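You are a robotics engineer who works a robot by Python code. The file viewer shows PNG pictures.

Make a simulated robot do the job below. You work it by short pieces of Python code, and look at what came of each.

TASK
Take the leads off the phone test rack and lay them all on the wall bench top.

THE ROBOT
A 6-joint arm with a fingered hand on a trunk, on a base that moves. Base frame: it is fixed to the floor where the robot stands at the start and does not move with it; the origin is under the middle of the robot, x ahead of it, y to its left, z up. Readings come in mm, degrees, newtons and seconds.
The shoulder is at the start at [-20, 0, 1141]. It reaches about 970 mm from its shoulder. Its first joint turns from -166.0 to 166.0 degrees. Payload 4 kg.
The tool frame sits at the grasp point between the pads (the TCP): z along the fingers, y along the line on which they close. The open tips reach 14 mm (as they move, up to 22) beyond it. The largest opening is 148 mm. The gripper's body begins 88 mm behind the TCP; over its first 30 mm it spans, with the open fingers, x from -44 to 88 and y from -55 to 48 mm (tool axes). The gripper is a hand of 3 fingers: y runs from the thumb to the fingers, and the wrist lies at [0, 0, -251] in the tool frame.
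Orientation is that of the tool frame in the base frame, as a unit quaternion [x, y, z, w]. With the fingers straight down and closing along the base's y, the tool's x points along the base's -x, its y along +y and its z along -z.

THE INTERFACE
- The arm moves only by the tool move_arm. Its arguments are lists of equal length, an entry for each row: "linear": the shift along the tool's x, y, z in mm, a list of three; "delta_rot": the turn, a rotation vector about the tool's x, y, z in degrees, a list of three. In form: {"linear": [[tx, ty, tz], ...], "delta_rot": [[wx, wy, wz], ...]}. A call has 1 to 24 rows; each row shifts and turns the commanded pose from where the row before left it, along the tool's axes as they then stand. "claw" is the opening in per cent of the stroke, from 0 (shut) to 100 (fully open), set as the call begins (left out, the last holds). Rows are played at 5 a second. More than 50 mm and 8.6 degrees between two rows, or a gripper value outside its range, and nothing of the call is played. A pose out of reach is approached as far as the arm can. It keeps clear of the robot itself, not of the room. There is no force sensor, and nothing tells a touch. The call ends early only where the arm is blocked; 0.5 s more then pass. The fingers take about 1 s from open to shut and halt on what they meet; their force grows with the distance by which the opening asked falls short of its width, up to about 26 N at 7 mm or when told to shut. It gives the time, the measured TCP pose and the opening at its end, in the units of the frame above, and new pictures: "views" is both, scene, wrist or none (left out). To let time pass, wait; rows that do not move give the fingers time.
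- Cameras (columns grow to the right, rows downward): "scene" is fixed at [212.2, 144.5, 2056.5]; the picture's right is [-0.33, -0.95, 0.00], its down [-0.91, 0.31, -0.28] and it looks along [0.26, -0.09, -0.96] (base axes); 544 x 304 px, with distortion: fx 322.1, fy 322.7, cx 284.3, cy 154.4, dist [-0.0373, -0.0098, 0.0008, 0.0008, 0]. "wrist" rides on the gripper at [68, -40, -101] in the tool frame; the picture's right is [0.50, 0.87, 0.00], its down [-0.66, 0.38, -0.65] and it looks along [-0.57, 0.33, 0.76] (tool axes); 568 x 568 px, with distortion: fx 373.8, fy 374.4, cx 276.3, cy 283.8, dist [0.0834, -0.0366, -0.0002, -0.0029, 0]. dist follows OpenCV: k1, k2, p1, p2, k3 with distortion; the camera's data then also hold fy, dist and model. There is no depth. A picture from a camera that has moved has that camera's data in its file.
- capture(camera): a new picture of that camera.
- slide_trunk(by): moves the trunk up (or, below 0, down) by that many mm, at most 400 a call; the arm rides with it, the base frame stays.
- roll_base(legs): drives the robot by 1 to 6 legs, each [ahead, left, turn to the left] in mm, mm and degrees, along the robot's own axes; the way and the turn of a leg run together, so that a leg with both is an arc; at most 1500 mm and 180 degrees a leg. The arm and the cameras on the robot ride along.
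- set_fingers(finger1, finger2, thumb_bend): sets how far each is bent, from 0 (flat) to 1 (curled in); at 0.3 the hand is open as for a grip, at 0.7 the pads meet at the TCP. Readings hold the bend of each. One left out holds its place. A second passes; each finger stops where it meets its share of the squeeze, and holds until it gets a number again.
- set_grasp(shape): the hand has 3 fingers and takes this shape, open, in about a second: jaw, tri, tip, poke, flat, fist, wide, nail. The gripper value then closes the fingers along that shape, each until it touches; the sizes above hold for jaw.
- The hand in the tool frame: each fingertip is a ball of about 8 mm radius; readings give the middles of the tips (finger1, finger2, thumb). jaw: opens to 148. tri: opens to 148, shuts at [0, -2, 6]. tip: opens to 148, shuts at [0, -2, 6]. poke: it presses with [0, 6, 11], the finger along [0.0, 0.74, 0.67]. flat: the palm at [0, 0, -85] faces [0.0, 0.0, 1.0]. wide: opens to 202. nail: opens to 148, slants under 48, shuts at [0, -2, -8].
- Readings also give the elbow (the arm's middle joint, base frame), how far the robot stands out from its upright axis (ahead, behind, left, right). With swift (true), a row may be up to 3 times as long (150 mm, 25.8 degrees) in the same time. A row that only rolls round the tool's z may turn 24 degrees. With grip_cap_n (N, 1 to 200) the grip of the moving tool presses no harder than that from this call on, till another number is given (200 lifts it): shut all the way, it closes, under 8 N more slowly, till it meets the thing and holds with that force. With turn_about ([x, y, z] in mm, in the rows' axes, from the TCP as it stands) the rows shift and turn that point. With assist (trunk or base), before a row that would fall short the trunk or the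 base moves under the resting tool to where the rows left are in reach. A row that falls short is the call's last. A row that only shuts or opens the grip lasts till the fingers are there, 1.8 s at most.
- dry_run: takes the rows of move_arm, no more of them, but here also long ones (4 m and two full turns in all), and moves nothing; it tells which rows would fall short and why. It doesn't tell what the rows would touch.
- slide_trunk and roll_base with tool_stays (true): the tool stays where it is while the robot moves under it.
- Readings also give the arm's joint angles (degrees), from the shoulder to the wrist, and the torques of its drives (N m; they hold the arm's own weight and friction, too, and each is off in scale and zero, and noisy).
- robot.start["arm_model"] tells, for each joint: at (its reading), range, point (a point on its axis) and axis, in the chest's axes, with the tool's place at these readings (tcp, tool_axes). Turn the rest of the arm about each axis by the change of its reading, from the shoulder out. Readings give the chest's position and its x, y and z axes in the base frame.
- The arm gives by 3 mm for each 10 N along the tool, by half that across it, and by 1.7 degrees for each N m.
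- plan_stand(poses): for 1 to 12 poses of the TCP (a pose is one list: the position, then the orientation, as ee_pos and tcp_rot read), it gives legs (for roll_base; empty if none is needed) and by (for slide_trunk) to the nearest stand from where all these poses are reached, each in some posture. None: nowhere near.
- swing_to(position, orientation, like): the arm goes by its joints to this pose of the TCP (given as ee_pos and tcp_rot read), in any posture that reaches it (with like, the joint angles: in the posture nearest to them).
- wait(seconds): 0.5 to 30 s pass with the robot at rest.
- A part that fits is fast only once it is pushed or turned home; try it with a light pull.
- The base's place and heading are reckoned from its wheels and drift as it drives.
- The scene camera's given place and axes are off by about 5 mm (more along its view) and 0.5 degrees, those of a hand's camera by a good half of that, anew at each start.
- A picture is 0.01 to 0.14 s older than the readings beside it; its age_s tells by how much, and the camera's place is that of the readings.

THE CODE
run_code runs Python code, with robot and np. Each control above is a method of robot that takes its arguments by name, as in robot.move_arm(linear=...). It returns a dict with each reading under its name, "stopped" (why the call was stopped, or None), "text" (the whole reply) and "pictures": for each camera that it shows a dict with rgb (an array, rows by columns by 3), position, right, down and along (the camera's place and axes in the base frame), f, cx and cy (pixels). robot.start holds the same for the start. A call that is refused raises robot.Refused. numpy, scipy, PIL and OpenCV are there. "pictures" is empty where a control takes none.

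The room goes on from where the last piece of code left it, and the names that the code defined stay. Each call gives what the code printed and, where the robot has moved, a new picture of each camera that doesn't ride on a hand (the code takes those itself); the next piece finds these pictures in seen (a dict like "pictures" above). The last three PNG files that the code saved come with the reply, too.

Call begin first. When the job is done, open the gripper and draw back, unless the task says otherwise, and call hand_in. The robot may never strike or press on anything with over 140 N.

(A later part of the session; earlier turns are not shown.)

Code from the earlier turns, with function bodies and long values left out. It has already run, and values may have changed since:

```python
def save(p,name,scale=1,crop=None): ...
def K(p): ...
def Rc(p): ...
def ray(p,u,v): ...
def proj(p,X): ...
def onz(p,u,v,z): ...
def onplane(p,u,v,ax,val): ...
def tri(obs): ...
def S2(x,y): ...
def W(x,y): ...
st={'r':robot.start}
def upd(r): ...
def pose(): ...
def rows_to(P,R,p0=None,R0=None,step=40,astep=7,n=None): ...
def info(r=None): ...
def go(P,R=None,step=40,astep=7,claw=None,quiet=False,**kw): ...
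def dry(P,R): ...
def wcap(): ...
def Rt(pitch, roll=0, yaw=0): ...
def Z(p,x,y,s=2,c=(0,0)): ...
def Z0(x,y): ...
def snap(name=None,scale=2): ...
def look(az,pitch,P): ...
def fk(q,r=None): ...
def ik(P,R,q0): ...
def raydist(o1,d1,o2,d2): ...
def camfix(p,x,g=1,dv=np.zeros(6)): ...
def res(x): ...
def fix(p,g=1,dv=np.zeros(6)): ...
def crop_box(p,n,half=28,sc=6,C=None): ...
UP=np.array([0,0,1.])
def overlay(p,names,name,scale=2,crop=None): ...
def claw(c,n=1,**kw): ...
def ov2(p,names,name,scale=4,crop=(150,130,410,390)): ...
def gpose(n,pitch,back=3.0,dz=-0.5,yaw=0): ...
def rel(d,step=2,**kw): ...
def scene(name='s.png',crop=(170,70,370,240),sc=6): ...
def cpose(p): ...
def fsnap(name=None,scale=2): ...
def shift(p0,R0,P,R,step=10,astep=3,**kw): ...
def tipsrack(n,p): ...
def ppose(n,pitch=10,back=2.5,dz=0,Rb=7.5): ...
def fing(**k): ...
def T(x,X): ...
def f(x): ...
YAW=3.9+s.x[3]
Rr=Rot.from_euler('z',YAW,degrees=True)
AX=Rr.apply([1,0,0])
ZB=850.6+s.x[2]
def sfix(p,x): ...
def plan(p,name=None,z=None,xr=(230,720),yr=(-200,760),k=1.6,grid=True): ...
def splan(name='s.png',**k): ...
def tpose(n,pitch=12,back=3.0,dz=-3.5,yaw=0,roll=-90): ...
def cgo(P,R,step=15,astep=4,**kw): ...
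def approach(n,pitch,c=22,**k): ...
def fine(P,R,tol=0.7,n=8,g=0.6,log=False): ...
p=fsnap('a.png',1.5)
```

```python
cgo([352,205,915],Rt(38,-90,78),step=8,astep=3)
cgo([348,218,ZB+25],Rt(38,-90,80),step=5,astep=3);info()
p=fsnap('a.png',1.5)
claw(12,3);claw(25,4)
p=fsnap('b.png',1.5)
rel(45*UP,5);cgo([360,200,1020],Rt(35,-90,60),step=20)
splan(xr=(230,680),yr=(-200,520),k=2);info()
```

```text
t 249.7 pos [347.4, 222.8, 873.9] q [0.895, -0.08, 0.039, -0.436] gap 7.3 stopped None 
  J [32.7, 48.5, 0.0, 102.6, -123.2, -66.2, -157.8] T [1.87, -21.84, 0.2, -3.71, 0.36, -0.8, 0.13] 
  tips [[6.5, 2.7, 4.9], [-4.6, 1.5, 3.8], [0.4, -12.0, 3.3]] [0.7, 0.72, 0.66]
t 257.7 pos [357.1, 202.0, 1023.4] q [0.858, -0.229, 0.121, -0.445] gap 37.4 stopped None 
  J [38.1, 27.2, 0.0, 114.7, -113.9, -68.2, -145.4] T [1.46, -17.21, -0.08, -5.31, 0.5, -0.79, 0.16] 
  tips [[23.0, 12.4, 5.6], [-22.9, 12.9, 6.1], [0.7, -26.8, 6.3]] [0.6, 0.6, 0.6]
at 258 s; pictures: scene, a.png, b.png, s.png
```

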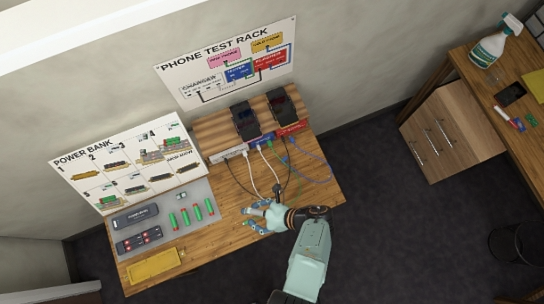

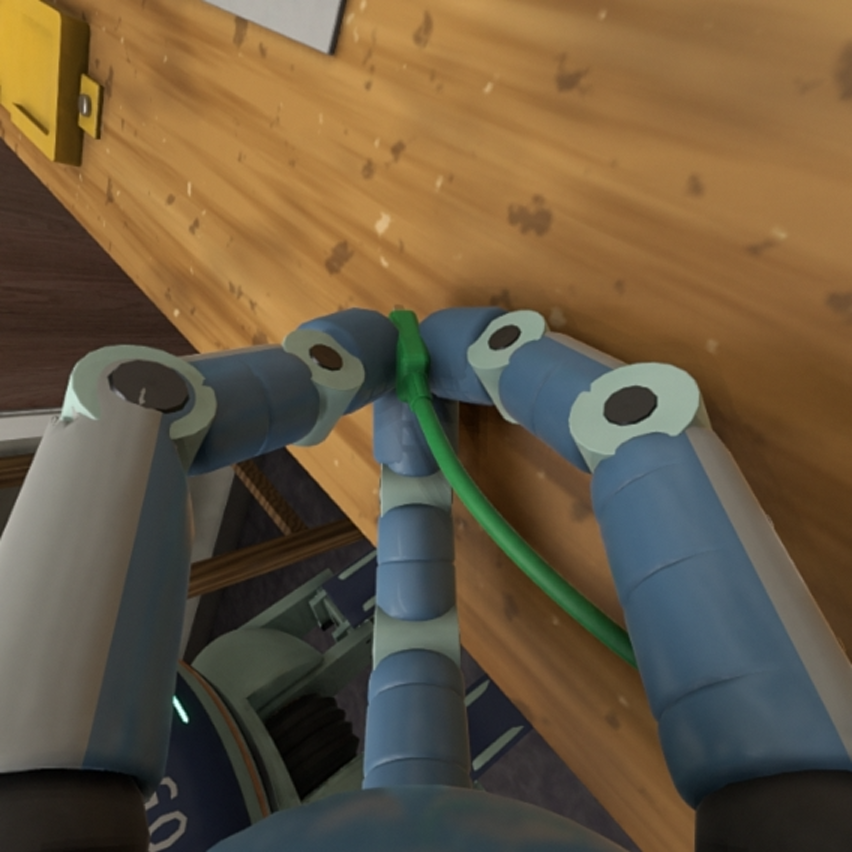

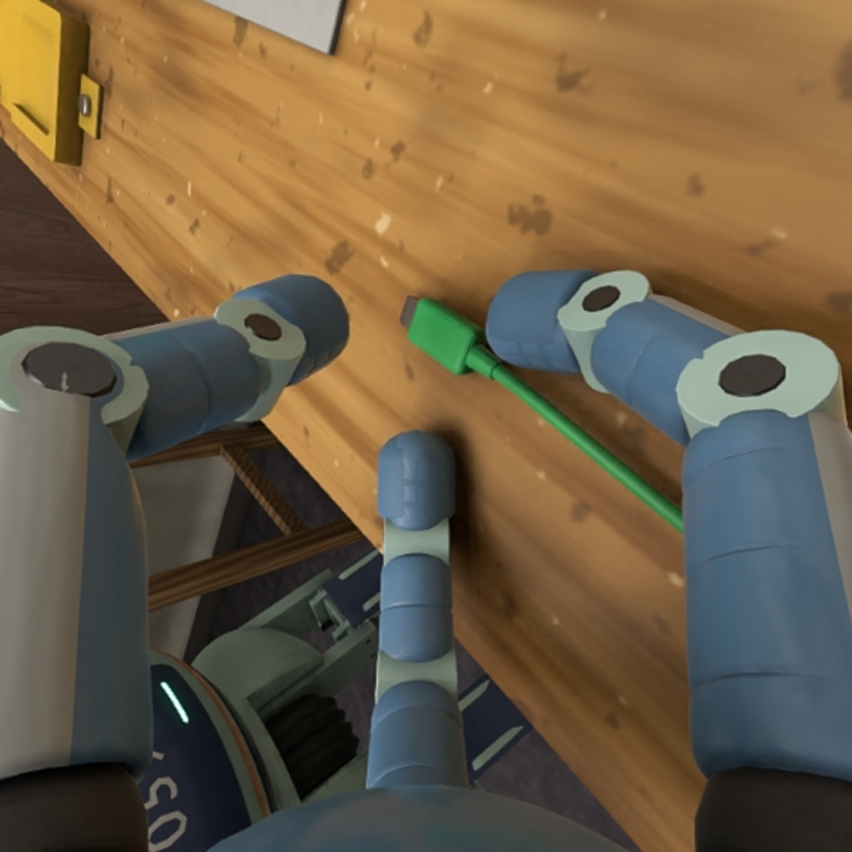

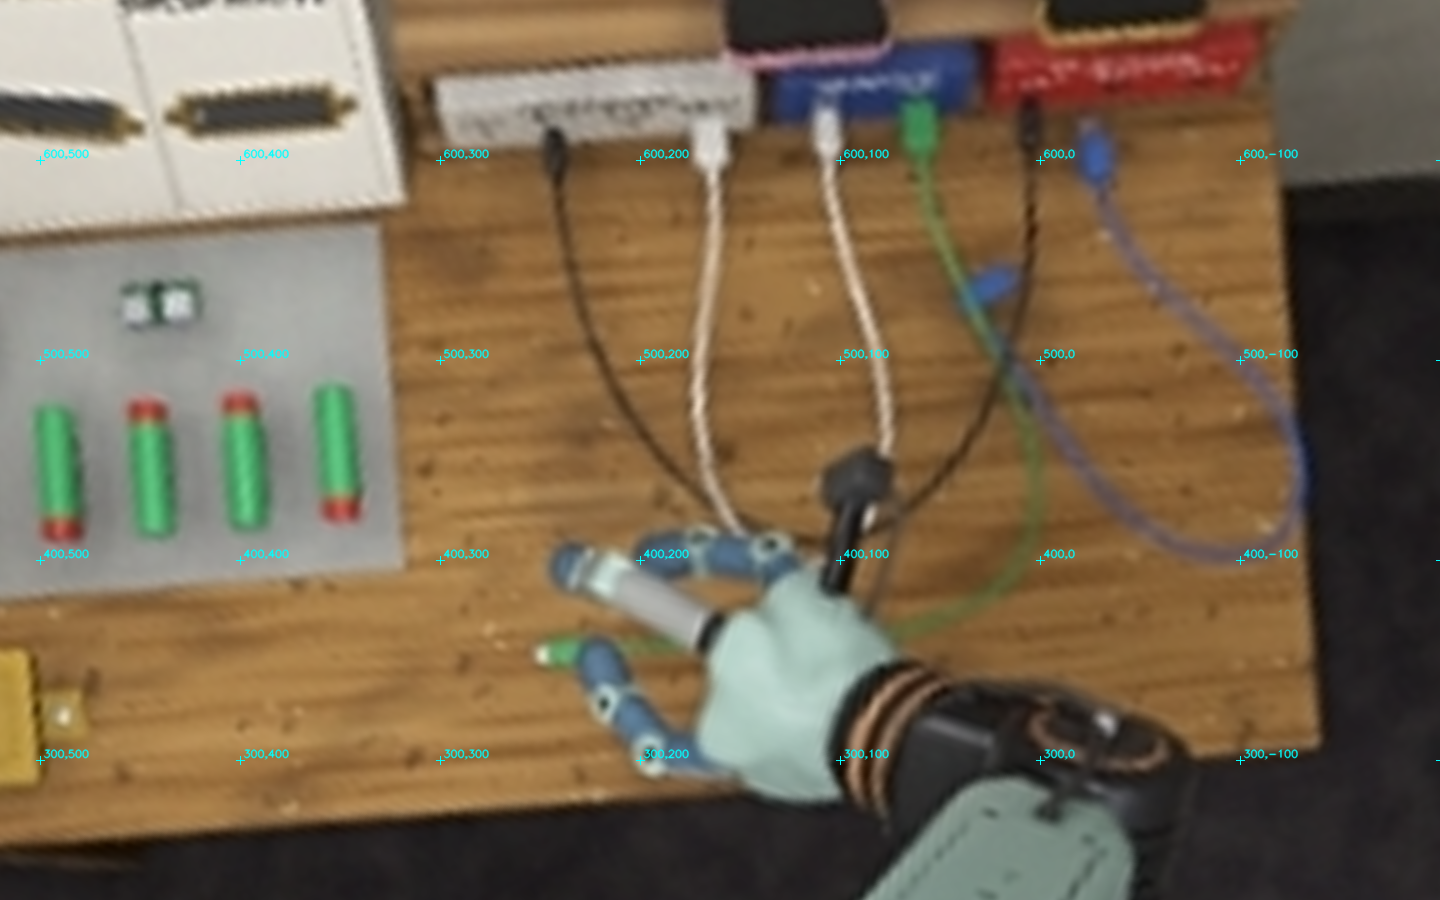

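```python
def tq(): print('   T',st['r']['joint torques'])
def approach(n,pitch,c=18,**k):
    P,R=tpose(n,pitch,**k)
    cgo(P-55*AX+65*UP,R,claw=c,step=25);tq()
    cgo(P-24*AX+30*UP,R,step=10)
    p=fine(P-24*AX+30*UP,R,tol=1.5,n=2);tq()
    cgo(P-16*AX+3*UP,R,step=6)
    p=fine(P-16*AX+3*UP,R,tol=1.3,n=2);info();print(tipsrack(n,p))
    return P,R,p
cgo([480,160,1020],Rt(22,-90,YAW+15),step=25)
P,R,p=approach('whiteC',13,back=3.5,dz=-5.5)
overlay(p,['whiteT','whiteC','blackC'],'a.png')
```

```text
T [1.31, -21.43, -0.04, -3.54, 0.27, -1.1, 0.07]
err [ 0.46 -0.54 -0.43] 0.62 1
   T [1.55, -22.44, -0.01, -3.69, 0.18, -1.06, 0.11]
err [-1.27 -0.08  1.46] 0.57 2
t 270.7 pos [571.5, 166.5, 885.6] q [0.568, -0.539, 0.423, -0.456] gap 26.5 stopped None 
  J [18.6, 57.3, 0.0, 105.3, -24.3, -67.7, -172.8] T [1.43, -22.73, 0.08, -3.83, 0.17, -1.08, 0.12] 
  tips [[17.6, 11.1, 5.7], [-17.8, 10.3, 6.0], [-0.2, -20.9, 5.9]] [0.63, 0.63, 0.63]
[[-23.54 -17.56 -11.96]
 [-23.08  17.83 -10.9 ]
 [-16.19  -0.07  19.36]]
at 271 s; pictures: scene, a.png
```

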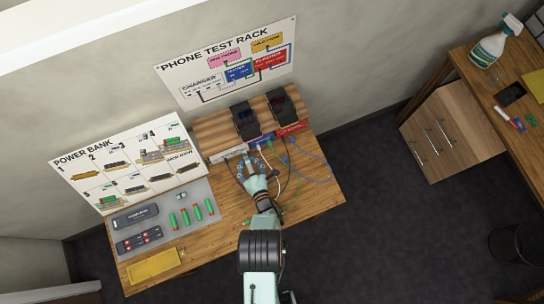

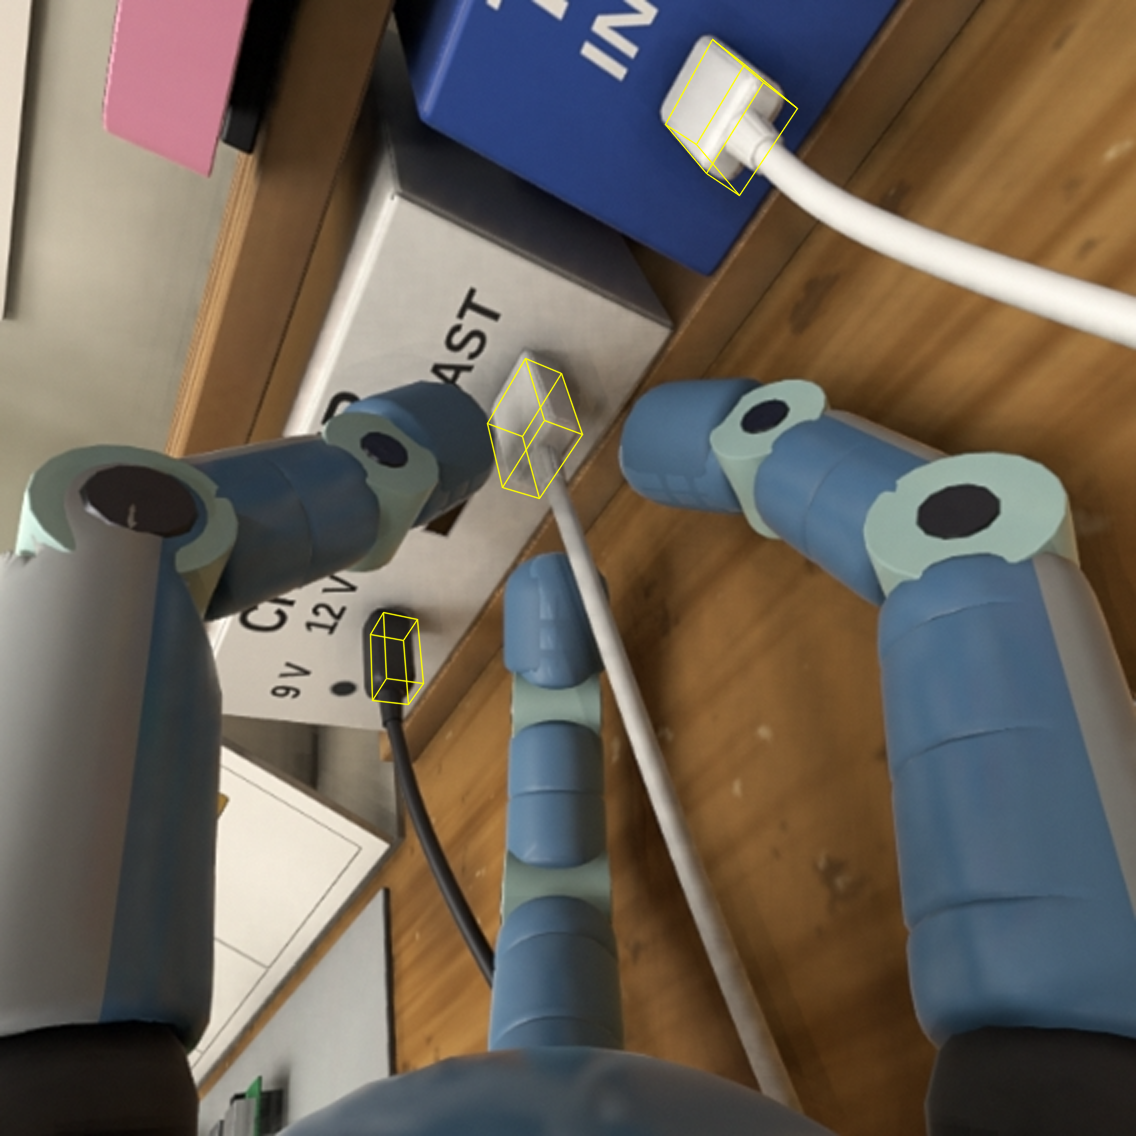

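```python
def servo(P,R,K=4):
    c=np.zeros(3);m=[]
    for k in range(K+1):
        p=fsnap();m.append(p['P']-c);est=np.mean(m,axis=0)+c
        if k==K: break
        d=P-est;a=d@AX
        d=d-AX*a+AX*a/(K-k)      # centre at once, advance by parts
        rv=(p['R'].inv()*R).as_rotvec(degrees=True)*(k==0)
        r=upd(robot.move_arm(linear=[(p['R'].inv().apply(d)/2).tolist()]*2,delta_rot=[(rv/2).tolist()]*2));c=c+d
        if r['stopped']: print(r['stopped']);break
    print('est err',Rr.inv().apply(est-P),'last',Rr.inv().apply(p['P']-P));tq();return p
P,R=tpose('whiteC',13,back=3.5,dz=-5.5,roll=-88)
p=servo(P,R);print(tipsrack('whiteC',p));ov2(p,['whiteC'],'a.png');
```

```text
est err [ 0.03  0.33 -0.25] last [ 0.13  1.67 -1.25]
   T [1.35, -23.23, 0.09, -4.13, 0.18, -1.08, 0.08]
[[ -6.26 -15.48 -18.16]
 [ -5.65  19.87 -16.13]
 [  1.29   1.13  13.6 ]]
at 276 s; pictures: scene, a.png
```

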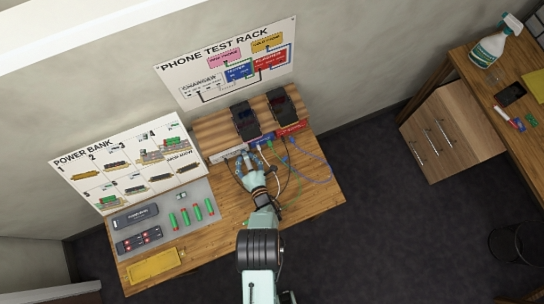

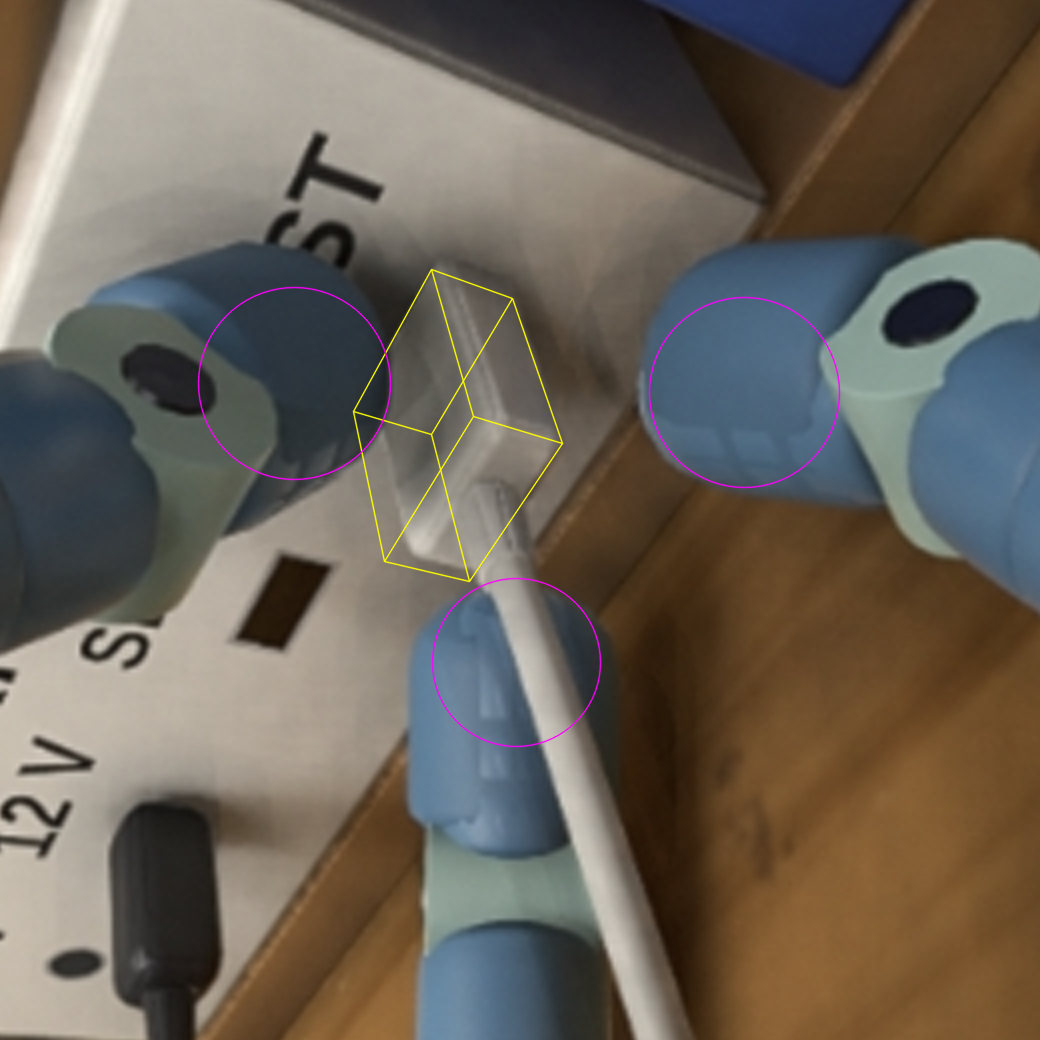

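```python
claw(0,6,grip_cap_n=18)
p=fsnap();info();print(tipsrack('whiteC',p))
ov2(p,['whiteC'],'a.png');
```

```text
t 279.3 pos [589.3, 168.9, 881.2] q [0.563, -0.544, 0.416, -0.462] gap 8.4 stopped None 
  J [17.7, 58.6, 0.0, 101.7, -23.8, -65.4, -170.5] T [1.84, -20.98, -0.04, -2.32, 0.1, -0.28, 0.12] 
  tips [[5.6, 2.5, 5.3], [-6.0, 3.0, 4.9], [-0.1, -15.0, 5.0]] [0.71, 0.71, 0.65]
[[-4.62 -4.46 -9.09]
 [-5.07  7.15 -9.08]
 [-0.92  0.62  8.21]]
at 279 s; pictures: scene, a.png
```

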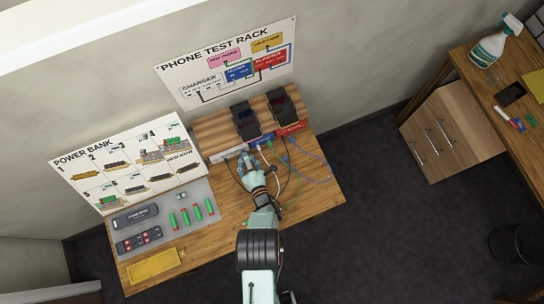

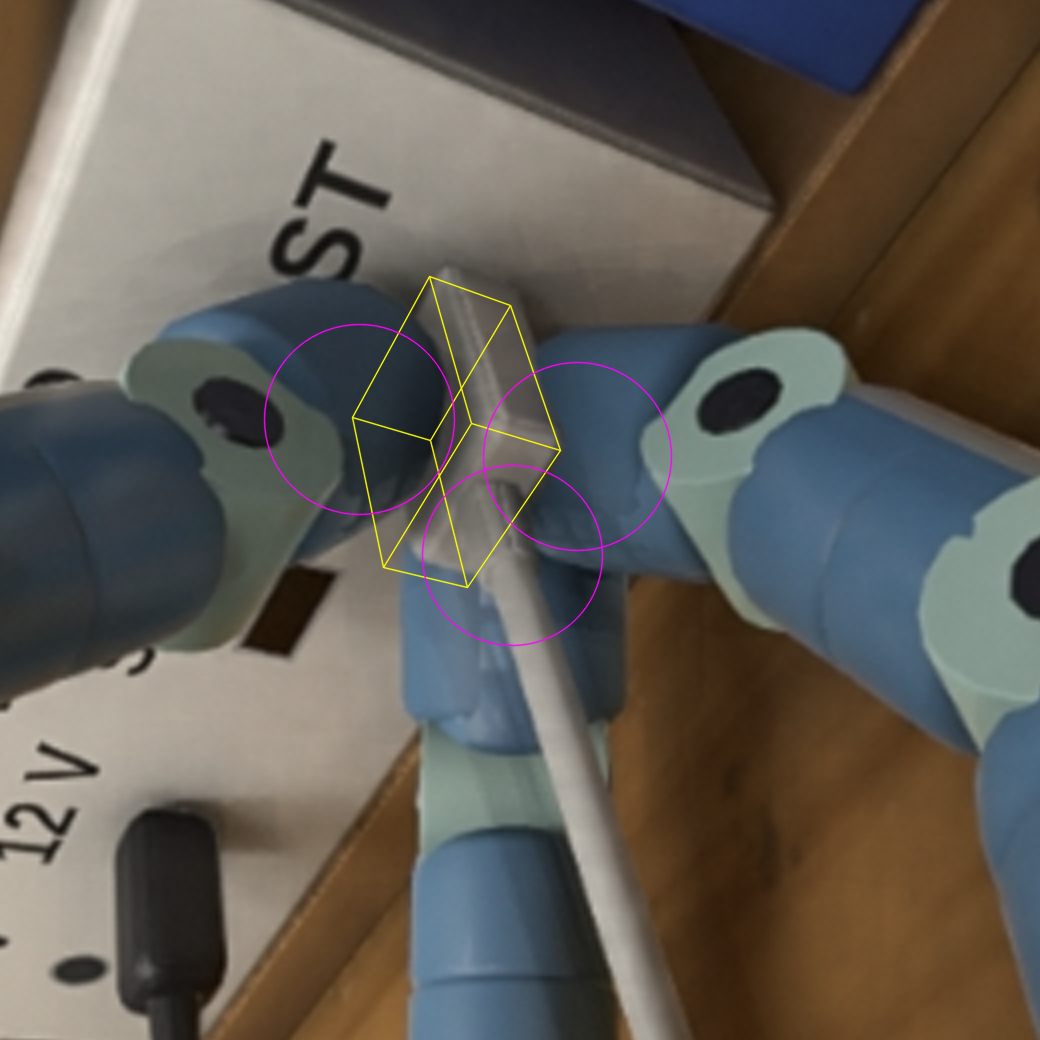

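```python
rel(-30*AX,2.6)
p=fsnap();info();print(tipsrack('whiteC',p))
ov2(p,[],'a.png');
```

```text
t 282.5 pos [557.3, 166.6, 880.6] q [0.563, -0.545, 0.416, -0.462] gap 8.6 stopped None 
  J [19.1, 57.4, 0.0, 107.3, -24.6, -69.4, -172.0] T [1.66, -22.24, -0.06, -3.7, 0.18, -1.08, 0.13] 
  tips [[5.6, 2.5, 5.3], [-5.0, 2.6, 4.0], [-0.1, -15.0, 5.0]] [0.71, 0.71, 0.65]
[[-35.07  -5.58  -9.33]
 [-36.29   5.01  -8.77]
 [-31.34  -0.48   7.96]]
at 283 s; pictures: scene, a.png
```

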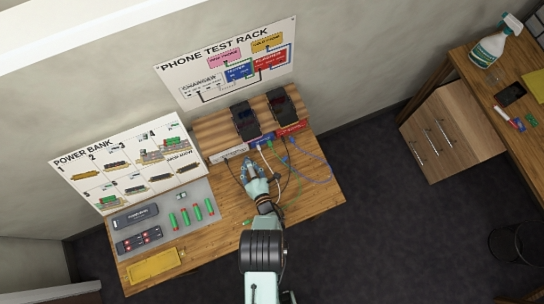

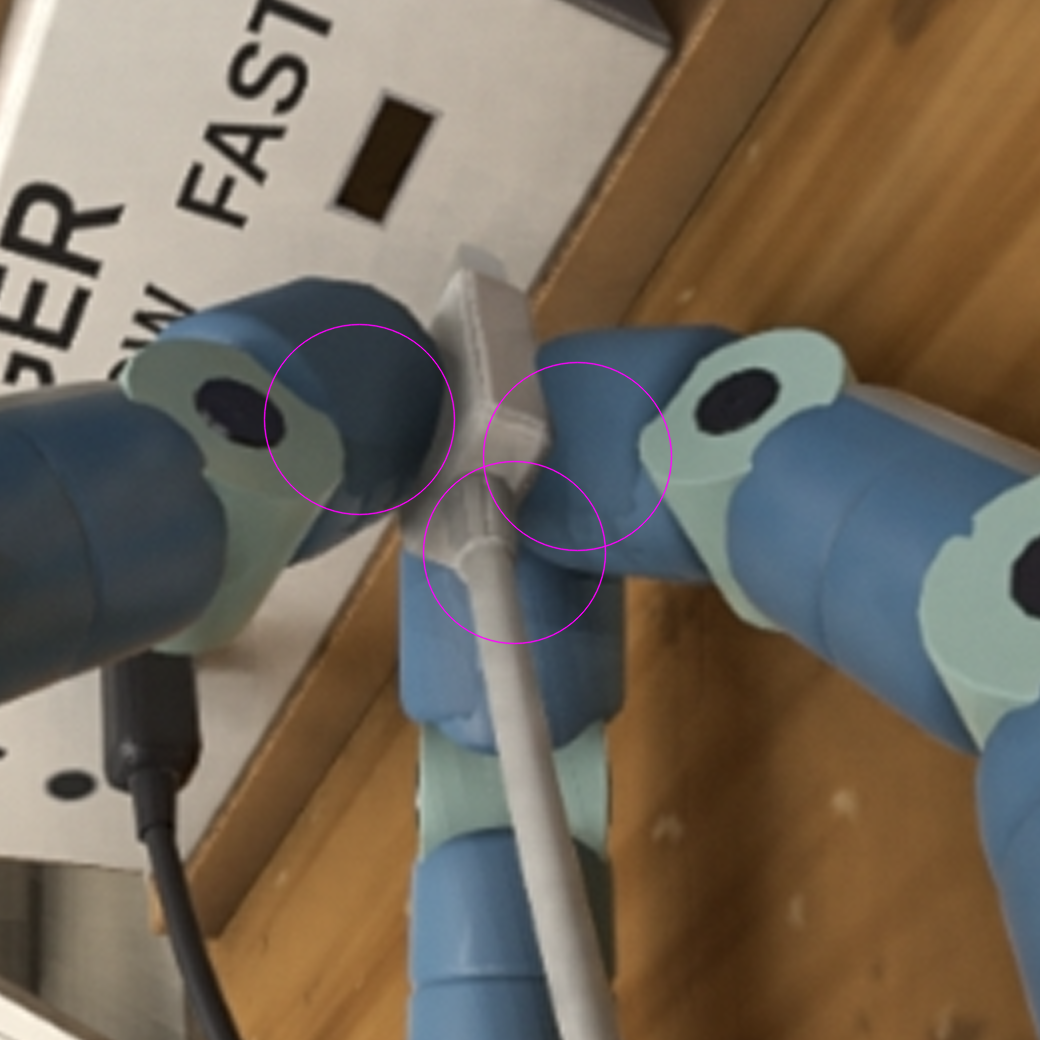

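```python
way=[([520,190,960],Rt(20,-88,22)),([420,250,985],Rt(30,-88,60)),([330,305,935],Rt(38,-90,92))]
for P_,R_ in way:
    print(ik(np.array(P_,float),R_,st['r']['joint angles'])[0].round())
for P_,R_ in way:
    if not cgo(P_,R_,step=12,astep=3): break
info()
p=fsnap('a.png',1.5);splan(xr=(230,680),yr=(-200,520),k=2);
```

```text
[  26.   43.    0.  113.  -55.  -60. -160.]
[  30.   36.   -0.  109. -104.  -67. -146.]
[  24.   39.   -0.  108. -128.  -69. -155.]
t 292.1 pos [329.1, 307.0, 936.0] q [0.898, 0.015, -0.01, -0.439] gap 8.6 stopped None 
  J [23.5, 38.5, 0.0, 108.6, -127.4, -68.7, -155.1] T [1.72, -20.27, 0.16, -4.66, 0.34, -0.91, 0.15] 
  tips [[5.6, 2.5, 5.3], [-5.0, 2.6, 4.0], [-0.1, -15.0, 5.0]] [0.71, 0.71, 0.65]
at 293 s; pictures: scene, a.png, s.png
```

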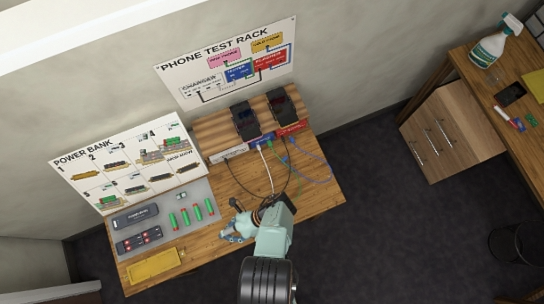

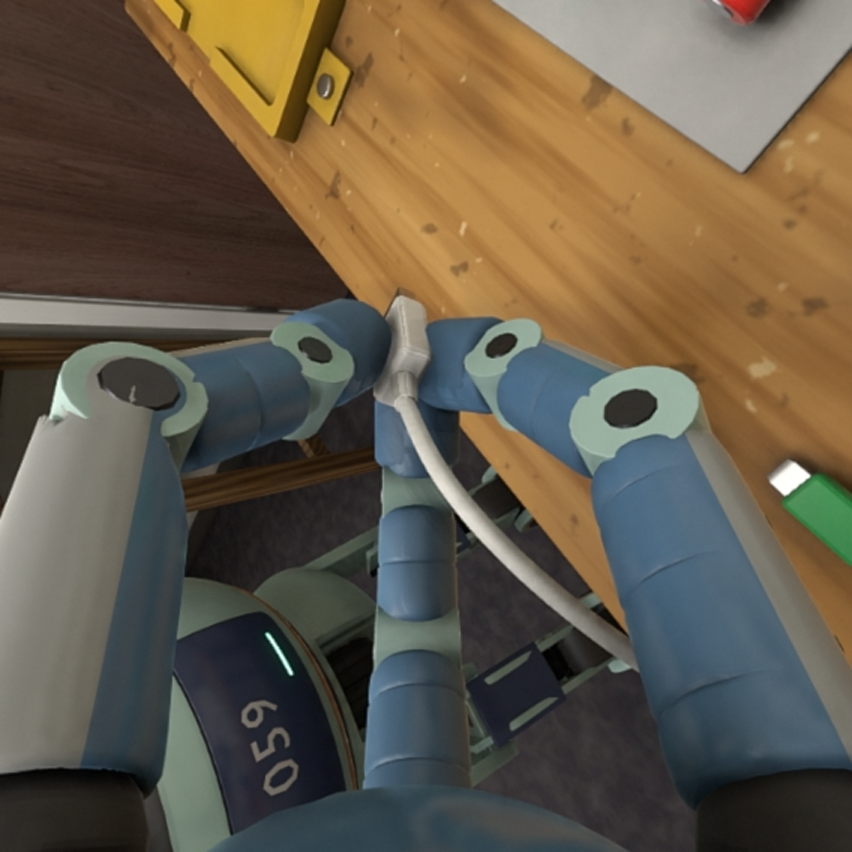

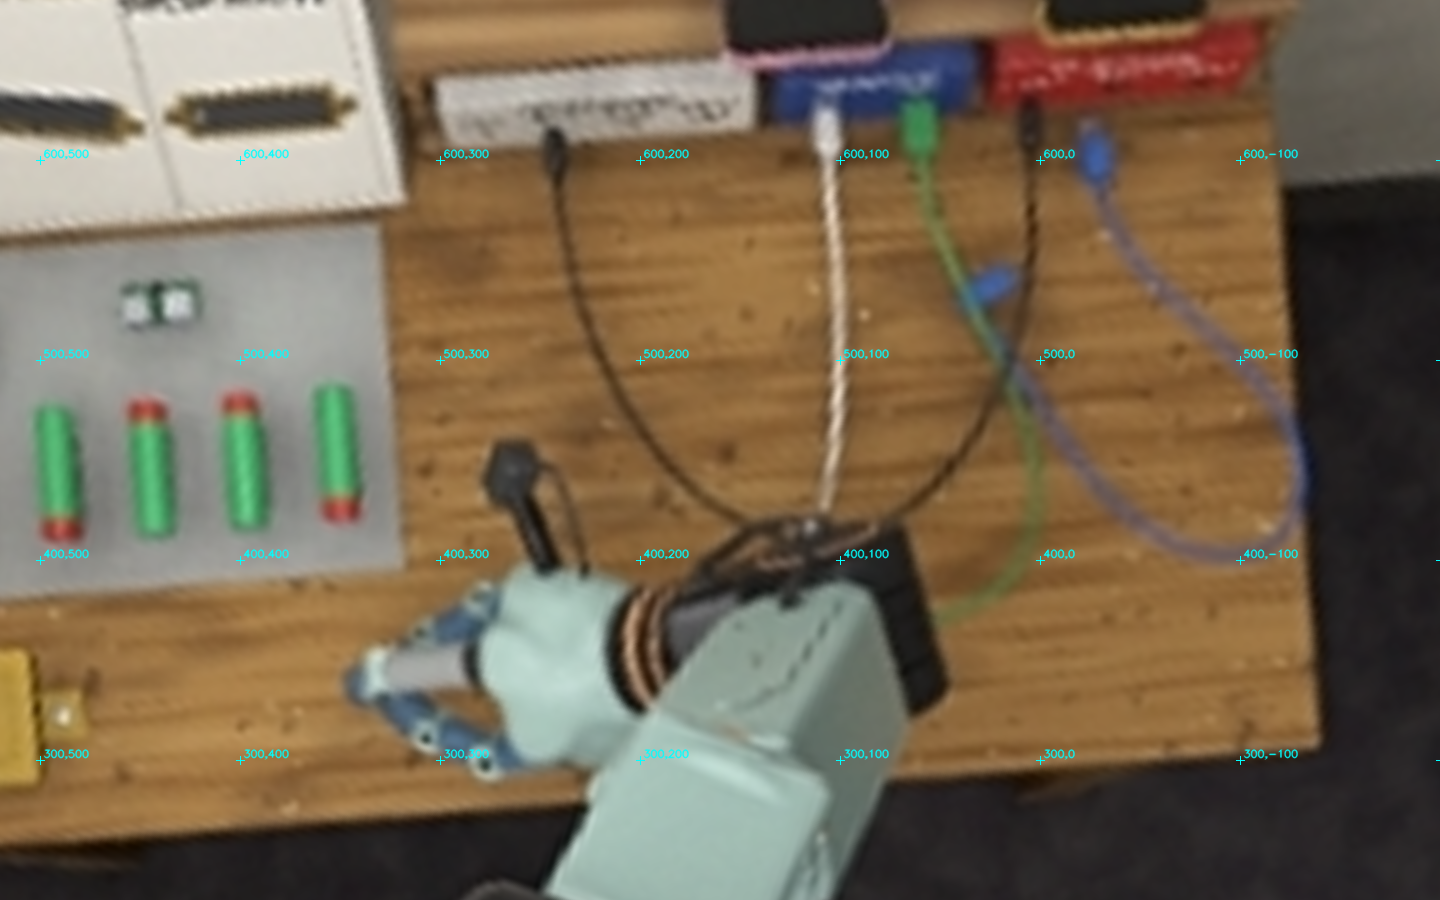

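```python
def setdown(x,y,R,h=25,name='a.png'):
    cgo([x,y,ZB+h+14],R,step=8,astep=3)
    cgo([x,y,ZB+h],R,step=4,astep=3);tq()
    claw(12,3);claw(26,4)
    p=fsnap(name,1.5)
    rel(45*UP,6)
    return p
p=setdown(324,320,Rt(36,-90,94))
cgo([400,230,1040],Rt(30,-90,50),step=25)
cgo([470,100,1030],Rt(25,-90,10),step=25)
p=fsnap('b.png',1.5)
splan(xr=(230,680),yr=(-200,520),k=2);info()
```

```text
T [1.71, -21.34, -0.01, -3.63, 0.26, -0.9, 0.19]
t 309.2 pos [468.4, 103.4, 1031.6] q [0.647, -0.542, 0.345, -0.409] gap 40.0 stopped None 
  J [34.5, 27.6, 0.0, 121.0, -57.9, -51.1, -153.6] T [1.64, -18.03, -0.1, -5.17, 0.39, -0.9, 0.12] 
  tips [[23.0, 12.6, 6.0], [-23.6, 13.9, 5.9], [0.7, -27.5, 6.2]] [0.6, 0.6, 0.59]
at 309 s; pictures: scene, a.png, b.png, s.png
```

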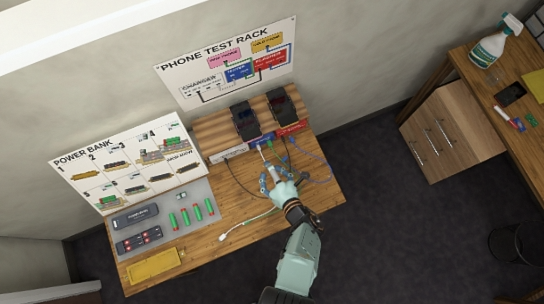

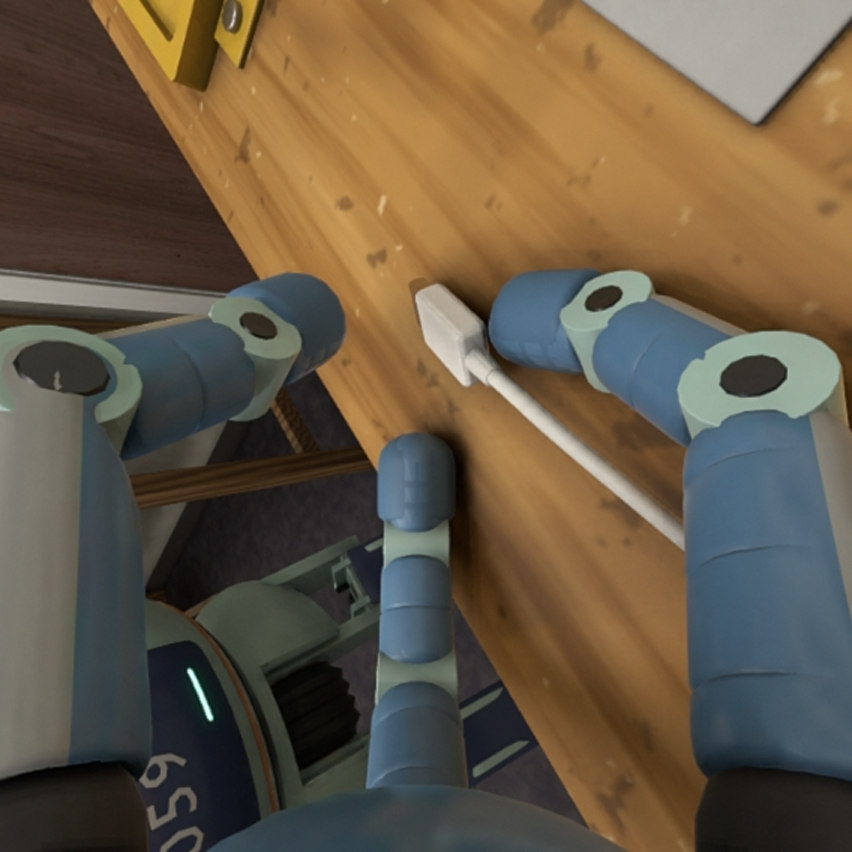

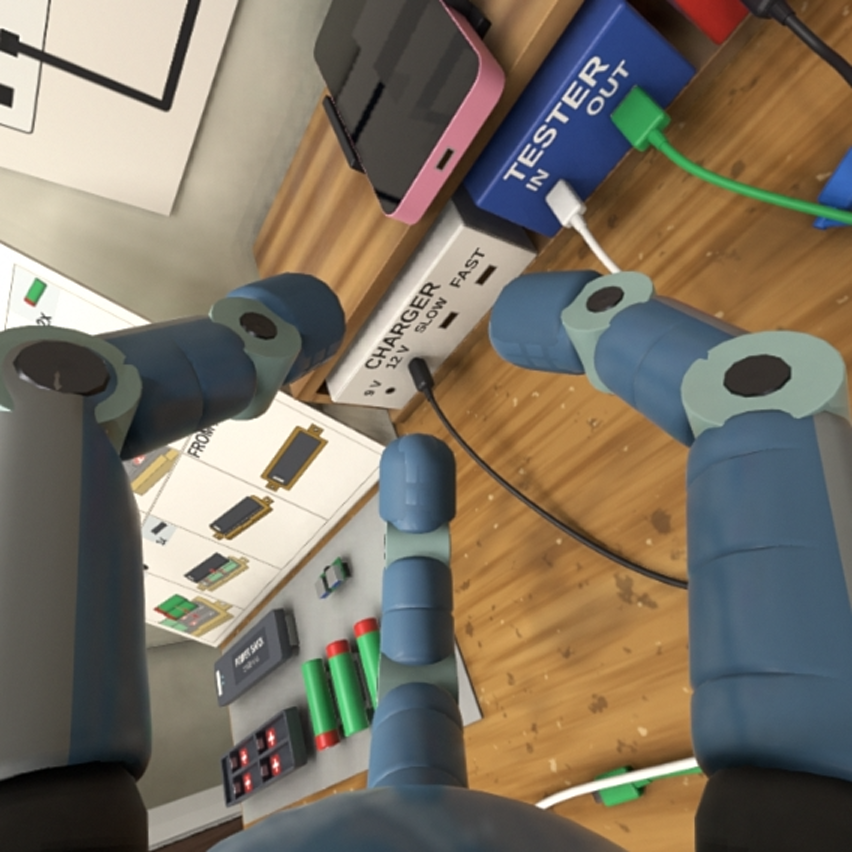

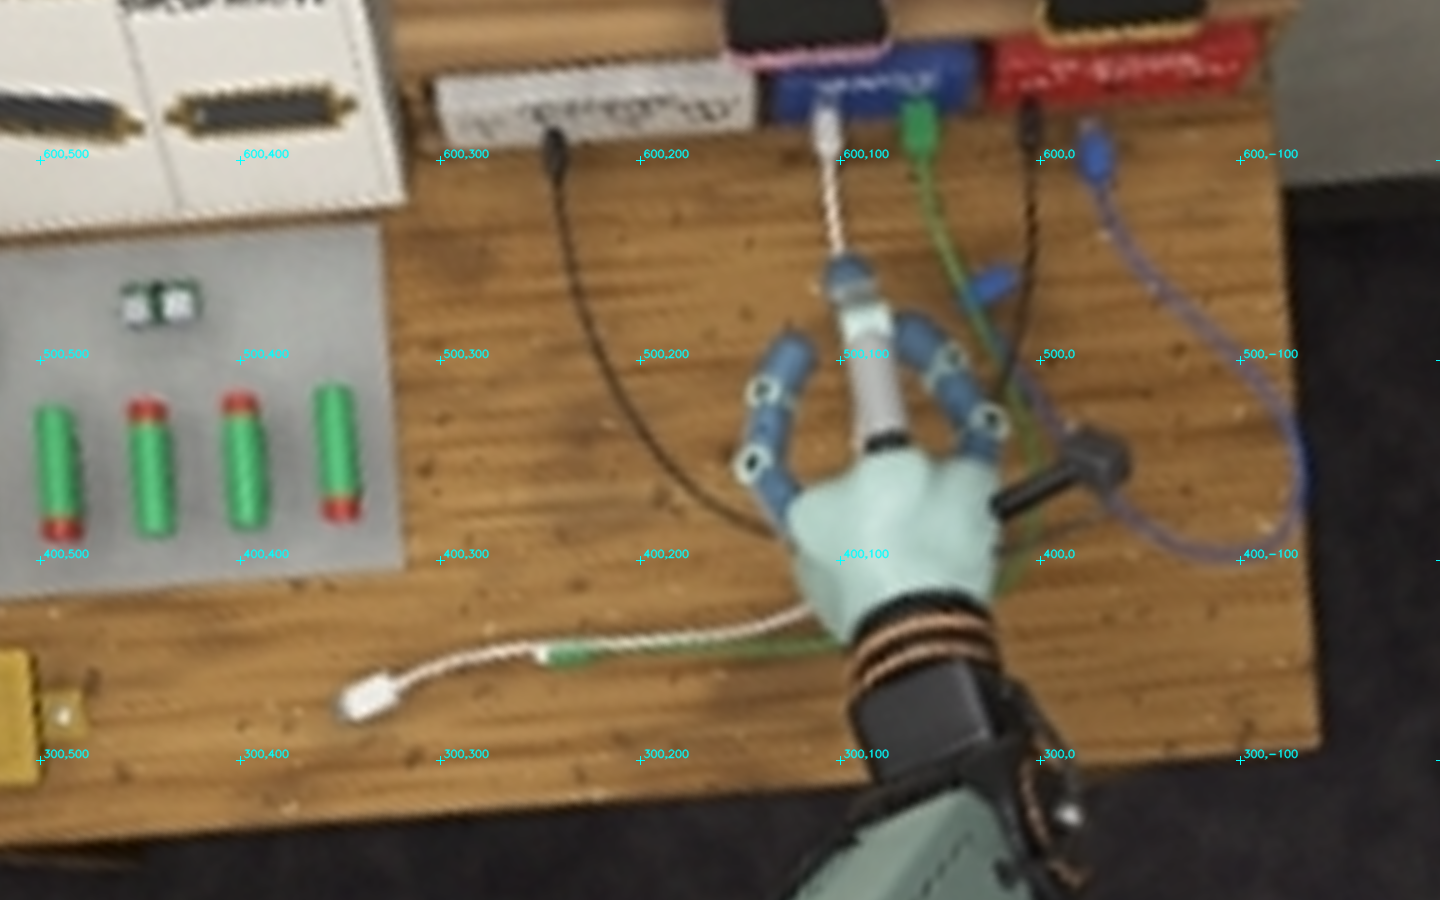

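```python
P,R,p=approach('whiteT',13,c=17,back=3.0,dz=-4.5)
overlay(p,['whiteT','greenT'],'a.png',1.5)
T0=np.array(st['r']['joint torques'])
if abs(T0[0]-1.5)<1.5:
    p=servo(P,R);print(tipsrack('whiteT',p));ov2(p,['whiteT'],'b.png');
```

```text
T [1.8, -22.26, -0.06, -3.79, 0.34, -1.14, 0.09]
err [-0.89  0.   -0.32] 0.16 1
   T [1.86, -22.93, 0.1, -4.34, 0.27, -1.05, 0.13]
err [ 1.02 -0.99  0.62] 0.31 0
t 317.0 pos [579.2, 108.2, 884.3] q [0.57, -0.534, 0.427, -0.455] gap 25.2 stopped None 
  J [24.5, 59.4, 0.0, 99.0, -31.4, -65.0, -169.5] T [1.87, -23.85, 0.1, -4.19, 0.23, -1.06, 0.15] 
  tips [[18.2, 10.5, 6.3], [-18.1, 9.8, 5.4], [0.0, -20.6, 5.9]] [0.63, 0.63, 0.63]
[[-19.95 -19.2  -11.14]
 [-20.76  17.1  -10.31]
 [-13.53  -0.93  19.26]]
est err [ 0.06 -0.06  0.31] last [ 0.28 -0.28  1.54]
   T [1.62, -23.9, -0.02, -4.85, 0.27, -1.12, 0.12]
[[ -4.83 -18.47 -13.28]
 [ -5.56  17.83 -12.38]
 [  2.53  -0.07  15.81]]
at 323 s; pictures: scene, a.png, b.png
```

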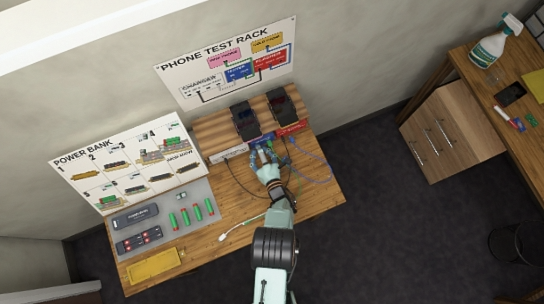

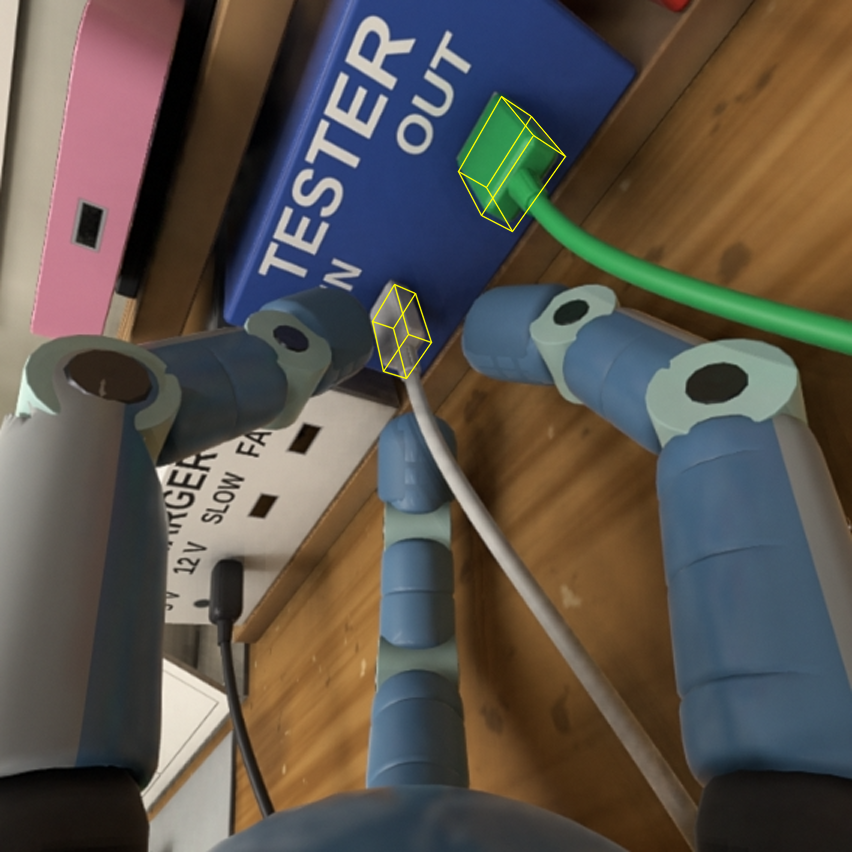

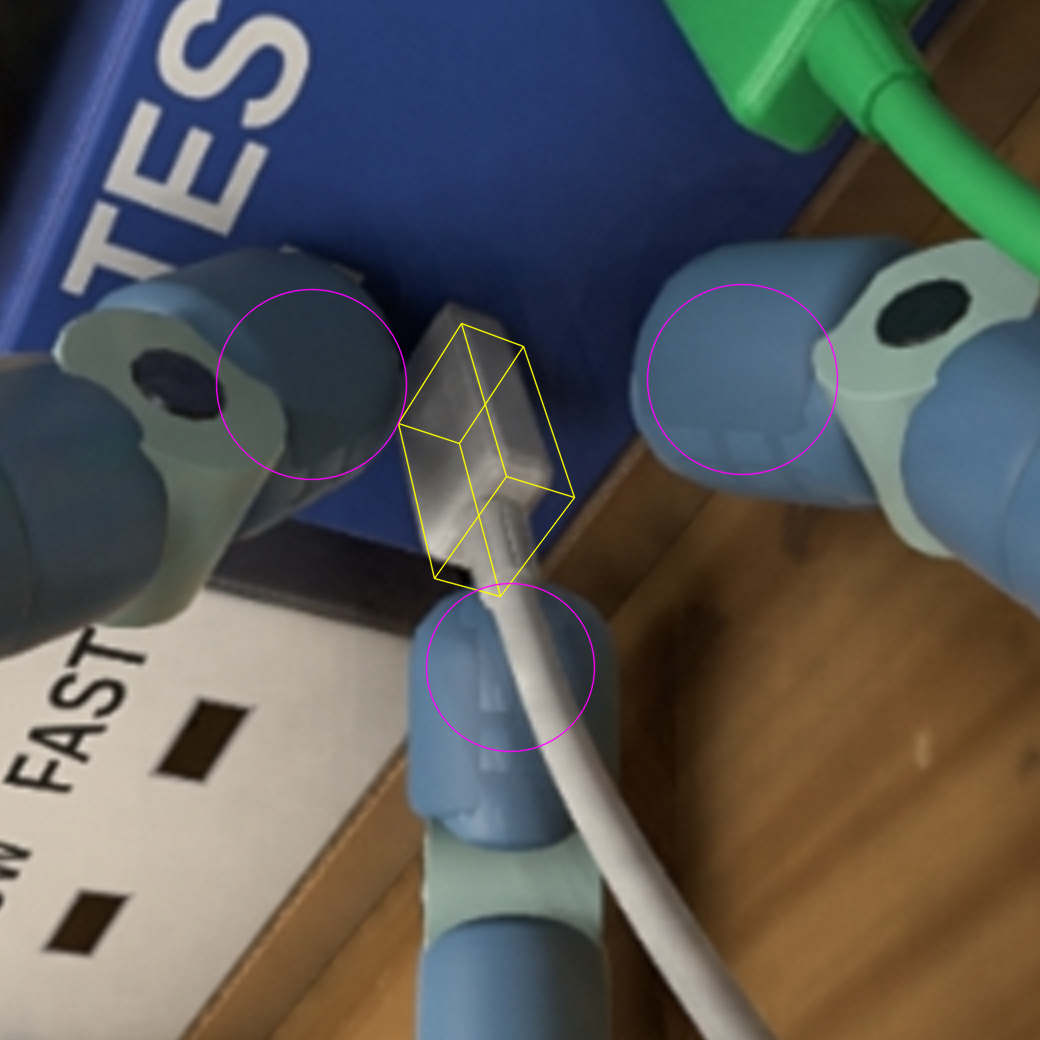

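```python
def grip_pull(n,lo,hi,L=28):
    claw(0,6,grip_cap_n=18)
    p=fsnap();info();print(tipsrack(n,p));a=ov2(p,[n],None,3)
    if lo<st['r']['finger_gap']<hi:
        rel(-L*AX,2.6);p=fsnap();info();print(tipsrack(n,p))
    save(np.hstack([a,ov2(p,[],None,3)]),'a.png')
grip_pull('whiteT',5,9)
```

```text
t 325.7 pos [595.3, 112.5, 881.6] q [0.571, -0.535, 0.425, -0.455] gap 8.2 stopped None 
  J [23.5, 60.3, 0.0, 95.8, -31.0, -62.6, -168.3] T [2.49, -21.71, 0.07, -3.02, 0.21, -0.33, 0.13] 
  tips [[5.8, 3.2, 4.9], [-5.0, 3.3, 5.1], [-0.4, -13.7, 4.7]] [0.71, 0.71, 0.66]
[[-3.14 -6.03 -6.04]
 [-2.98  4.77 -6.16]
 [ 0.51  0.15 10.48]]
t 328.7 pos [566.9, 110.0, 881.3] q [0.572, -0.535, 0.425, -0.454] gap 8.0 stopped None 
  J [25.0, 59.0, 0.0, 101.2, -31.6, -66.2, -170.1] T [1.64, -23.07, -0.14, -4.01, 0.25, -1.09, 0.15] 
  tips [[6.0, 3.1, 4.2], [-5.0, 3.3, 5.1], [-0.4, -13.7, 4.7]] [0.71, 0.71, 0.66]
[[-33.6   -5.4   -7.4 ]
 [-32.78   5.6   -7.78]
 [-29.27   0.97   8.85]]
at 329 s; pictures: scene, a.png
```

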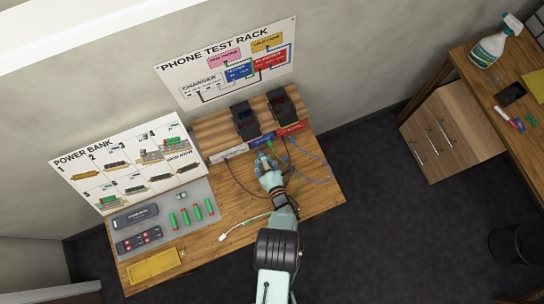

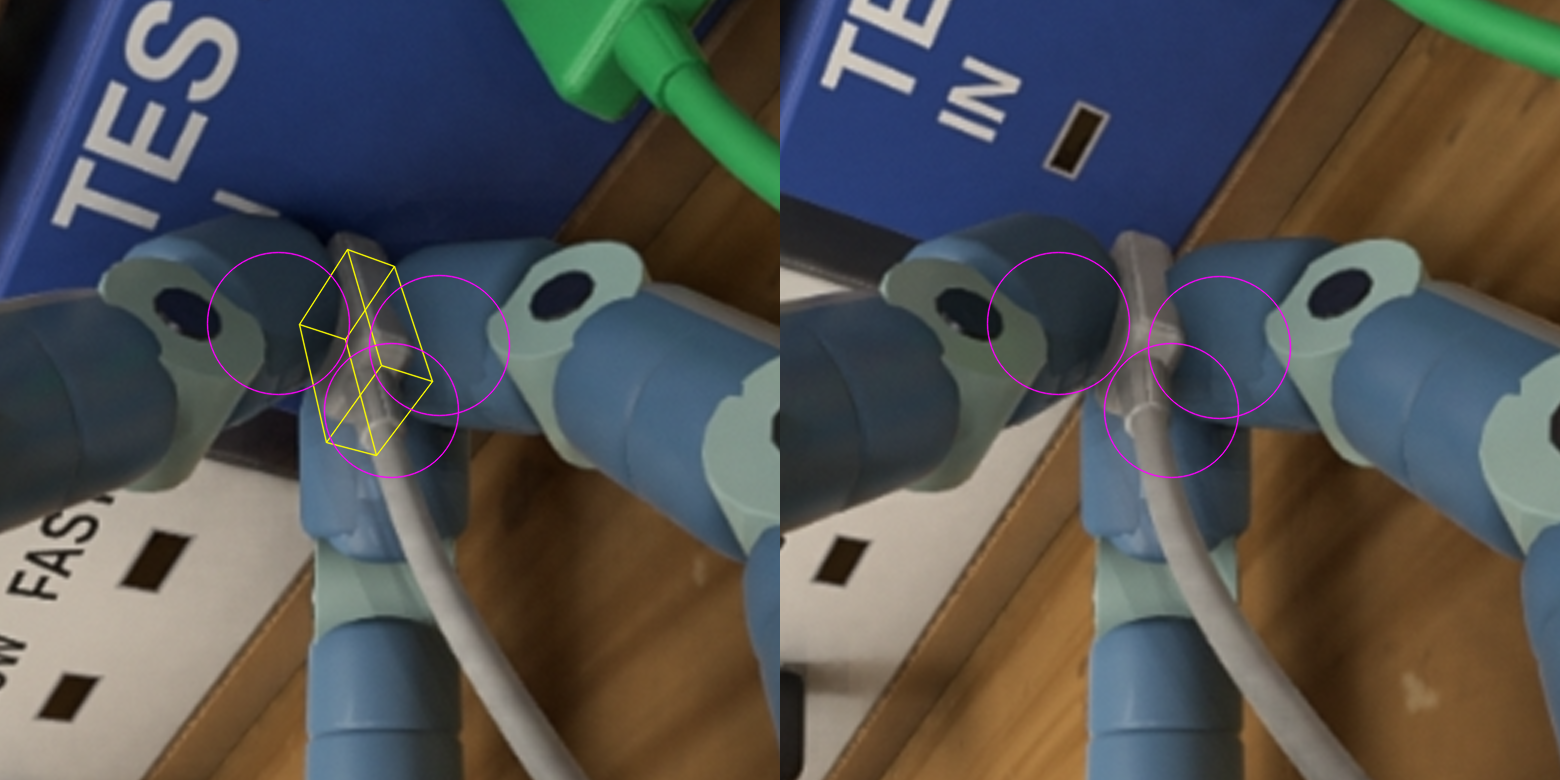

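```python
way=[([520,115,980],Rt(18,-88,5)),([430,140,1110],Rt(22,-85,5)),([375,120,1120],Rt(25,-82,0)),([365,30,1020],Rt(32,-80,-18)),([368,-50,915],Rt(40,-78,-30))]
q=st['r']['joint angles']
for P_,R_ in way:
    q=ik(np.array(P_,float),R_,q)[0];print(q.round())
```

```text
[  28.   40.   -0.  116.  -38.  -59. -164.]
[  32.   12.   -0.  133.  -50.  -49. -148.]
[  37.    4.   -0.  139.  -54.  -46. -142.]
[  38.   19.   -0.  137.  -29.  -42. -155.]
[  39.   36.   -0.  124.  -17.  -36. -157.]
at 329 s; pictures: none, as the robot has not moved
```

```python
way=[([520,115,980],Rt(18,-88,5)),([430,140,1110],Rt(22,-87,5)),([370,120,1120],Rt(25,-87,0)),([360,30,1020],Rt(32,-87,-18))]
for P_,R_ in way:
    if not cgo(P_,R_,step=12,astep=3): break
info()
p=fsnap('a.png',1.5);splan(xr=(230,680),yr=(-200,520),k=2);
```

```text
t 340.9 pos [360.9, 33.8, 1019.2] q [-0.495, 0.721, -0.385, 0.296] gap 7.6 stopped None 
  J [38.2, 18.5, 0.0, 137.6, -29.0, -42.8, -162.2] T [1.38, -14.58, 0.0, -4.73, 0.32, -0.86, 0.1] 
  tips [[6.0, 3.1, 4.2], [-5.0, 3.3, 5.1], [-0.4, -13.7, 4.7]] [0.71, 0.71, 0.66]
at 341 s; pictures: scene, a.png, s.png
```

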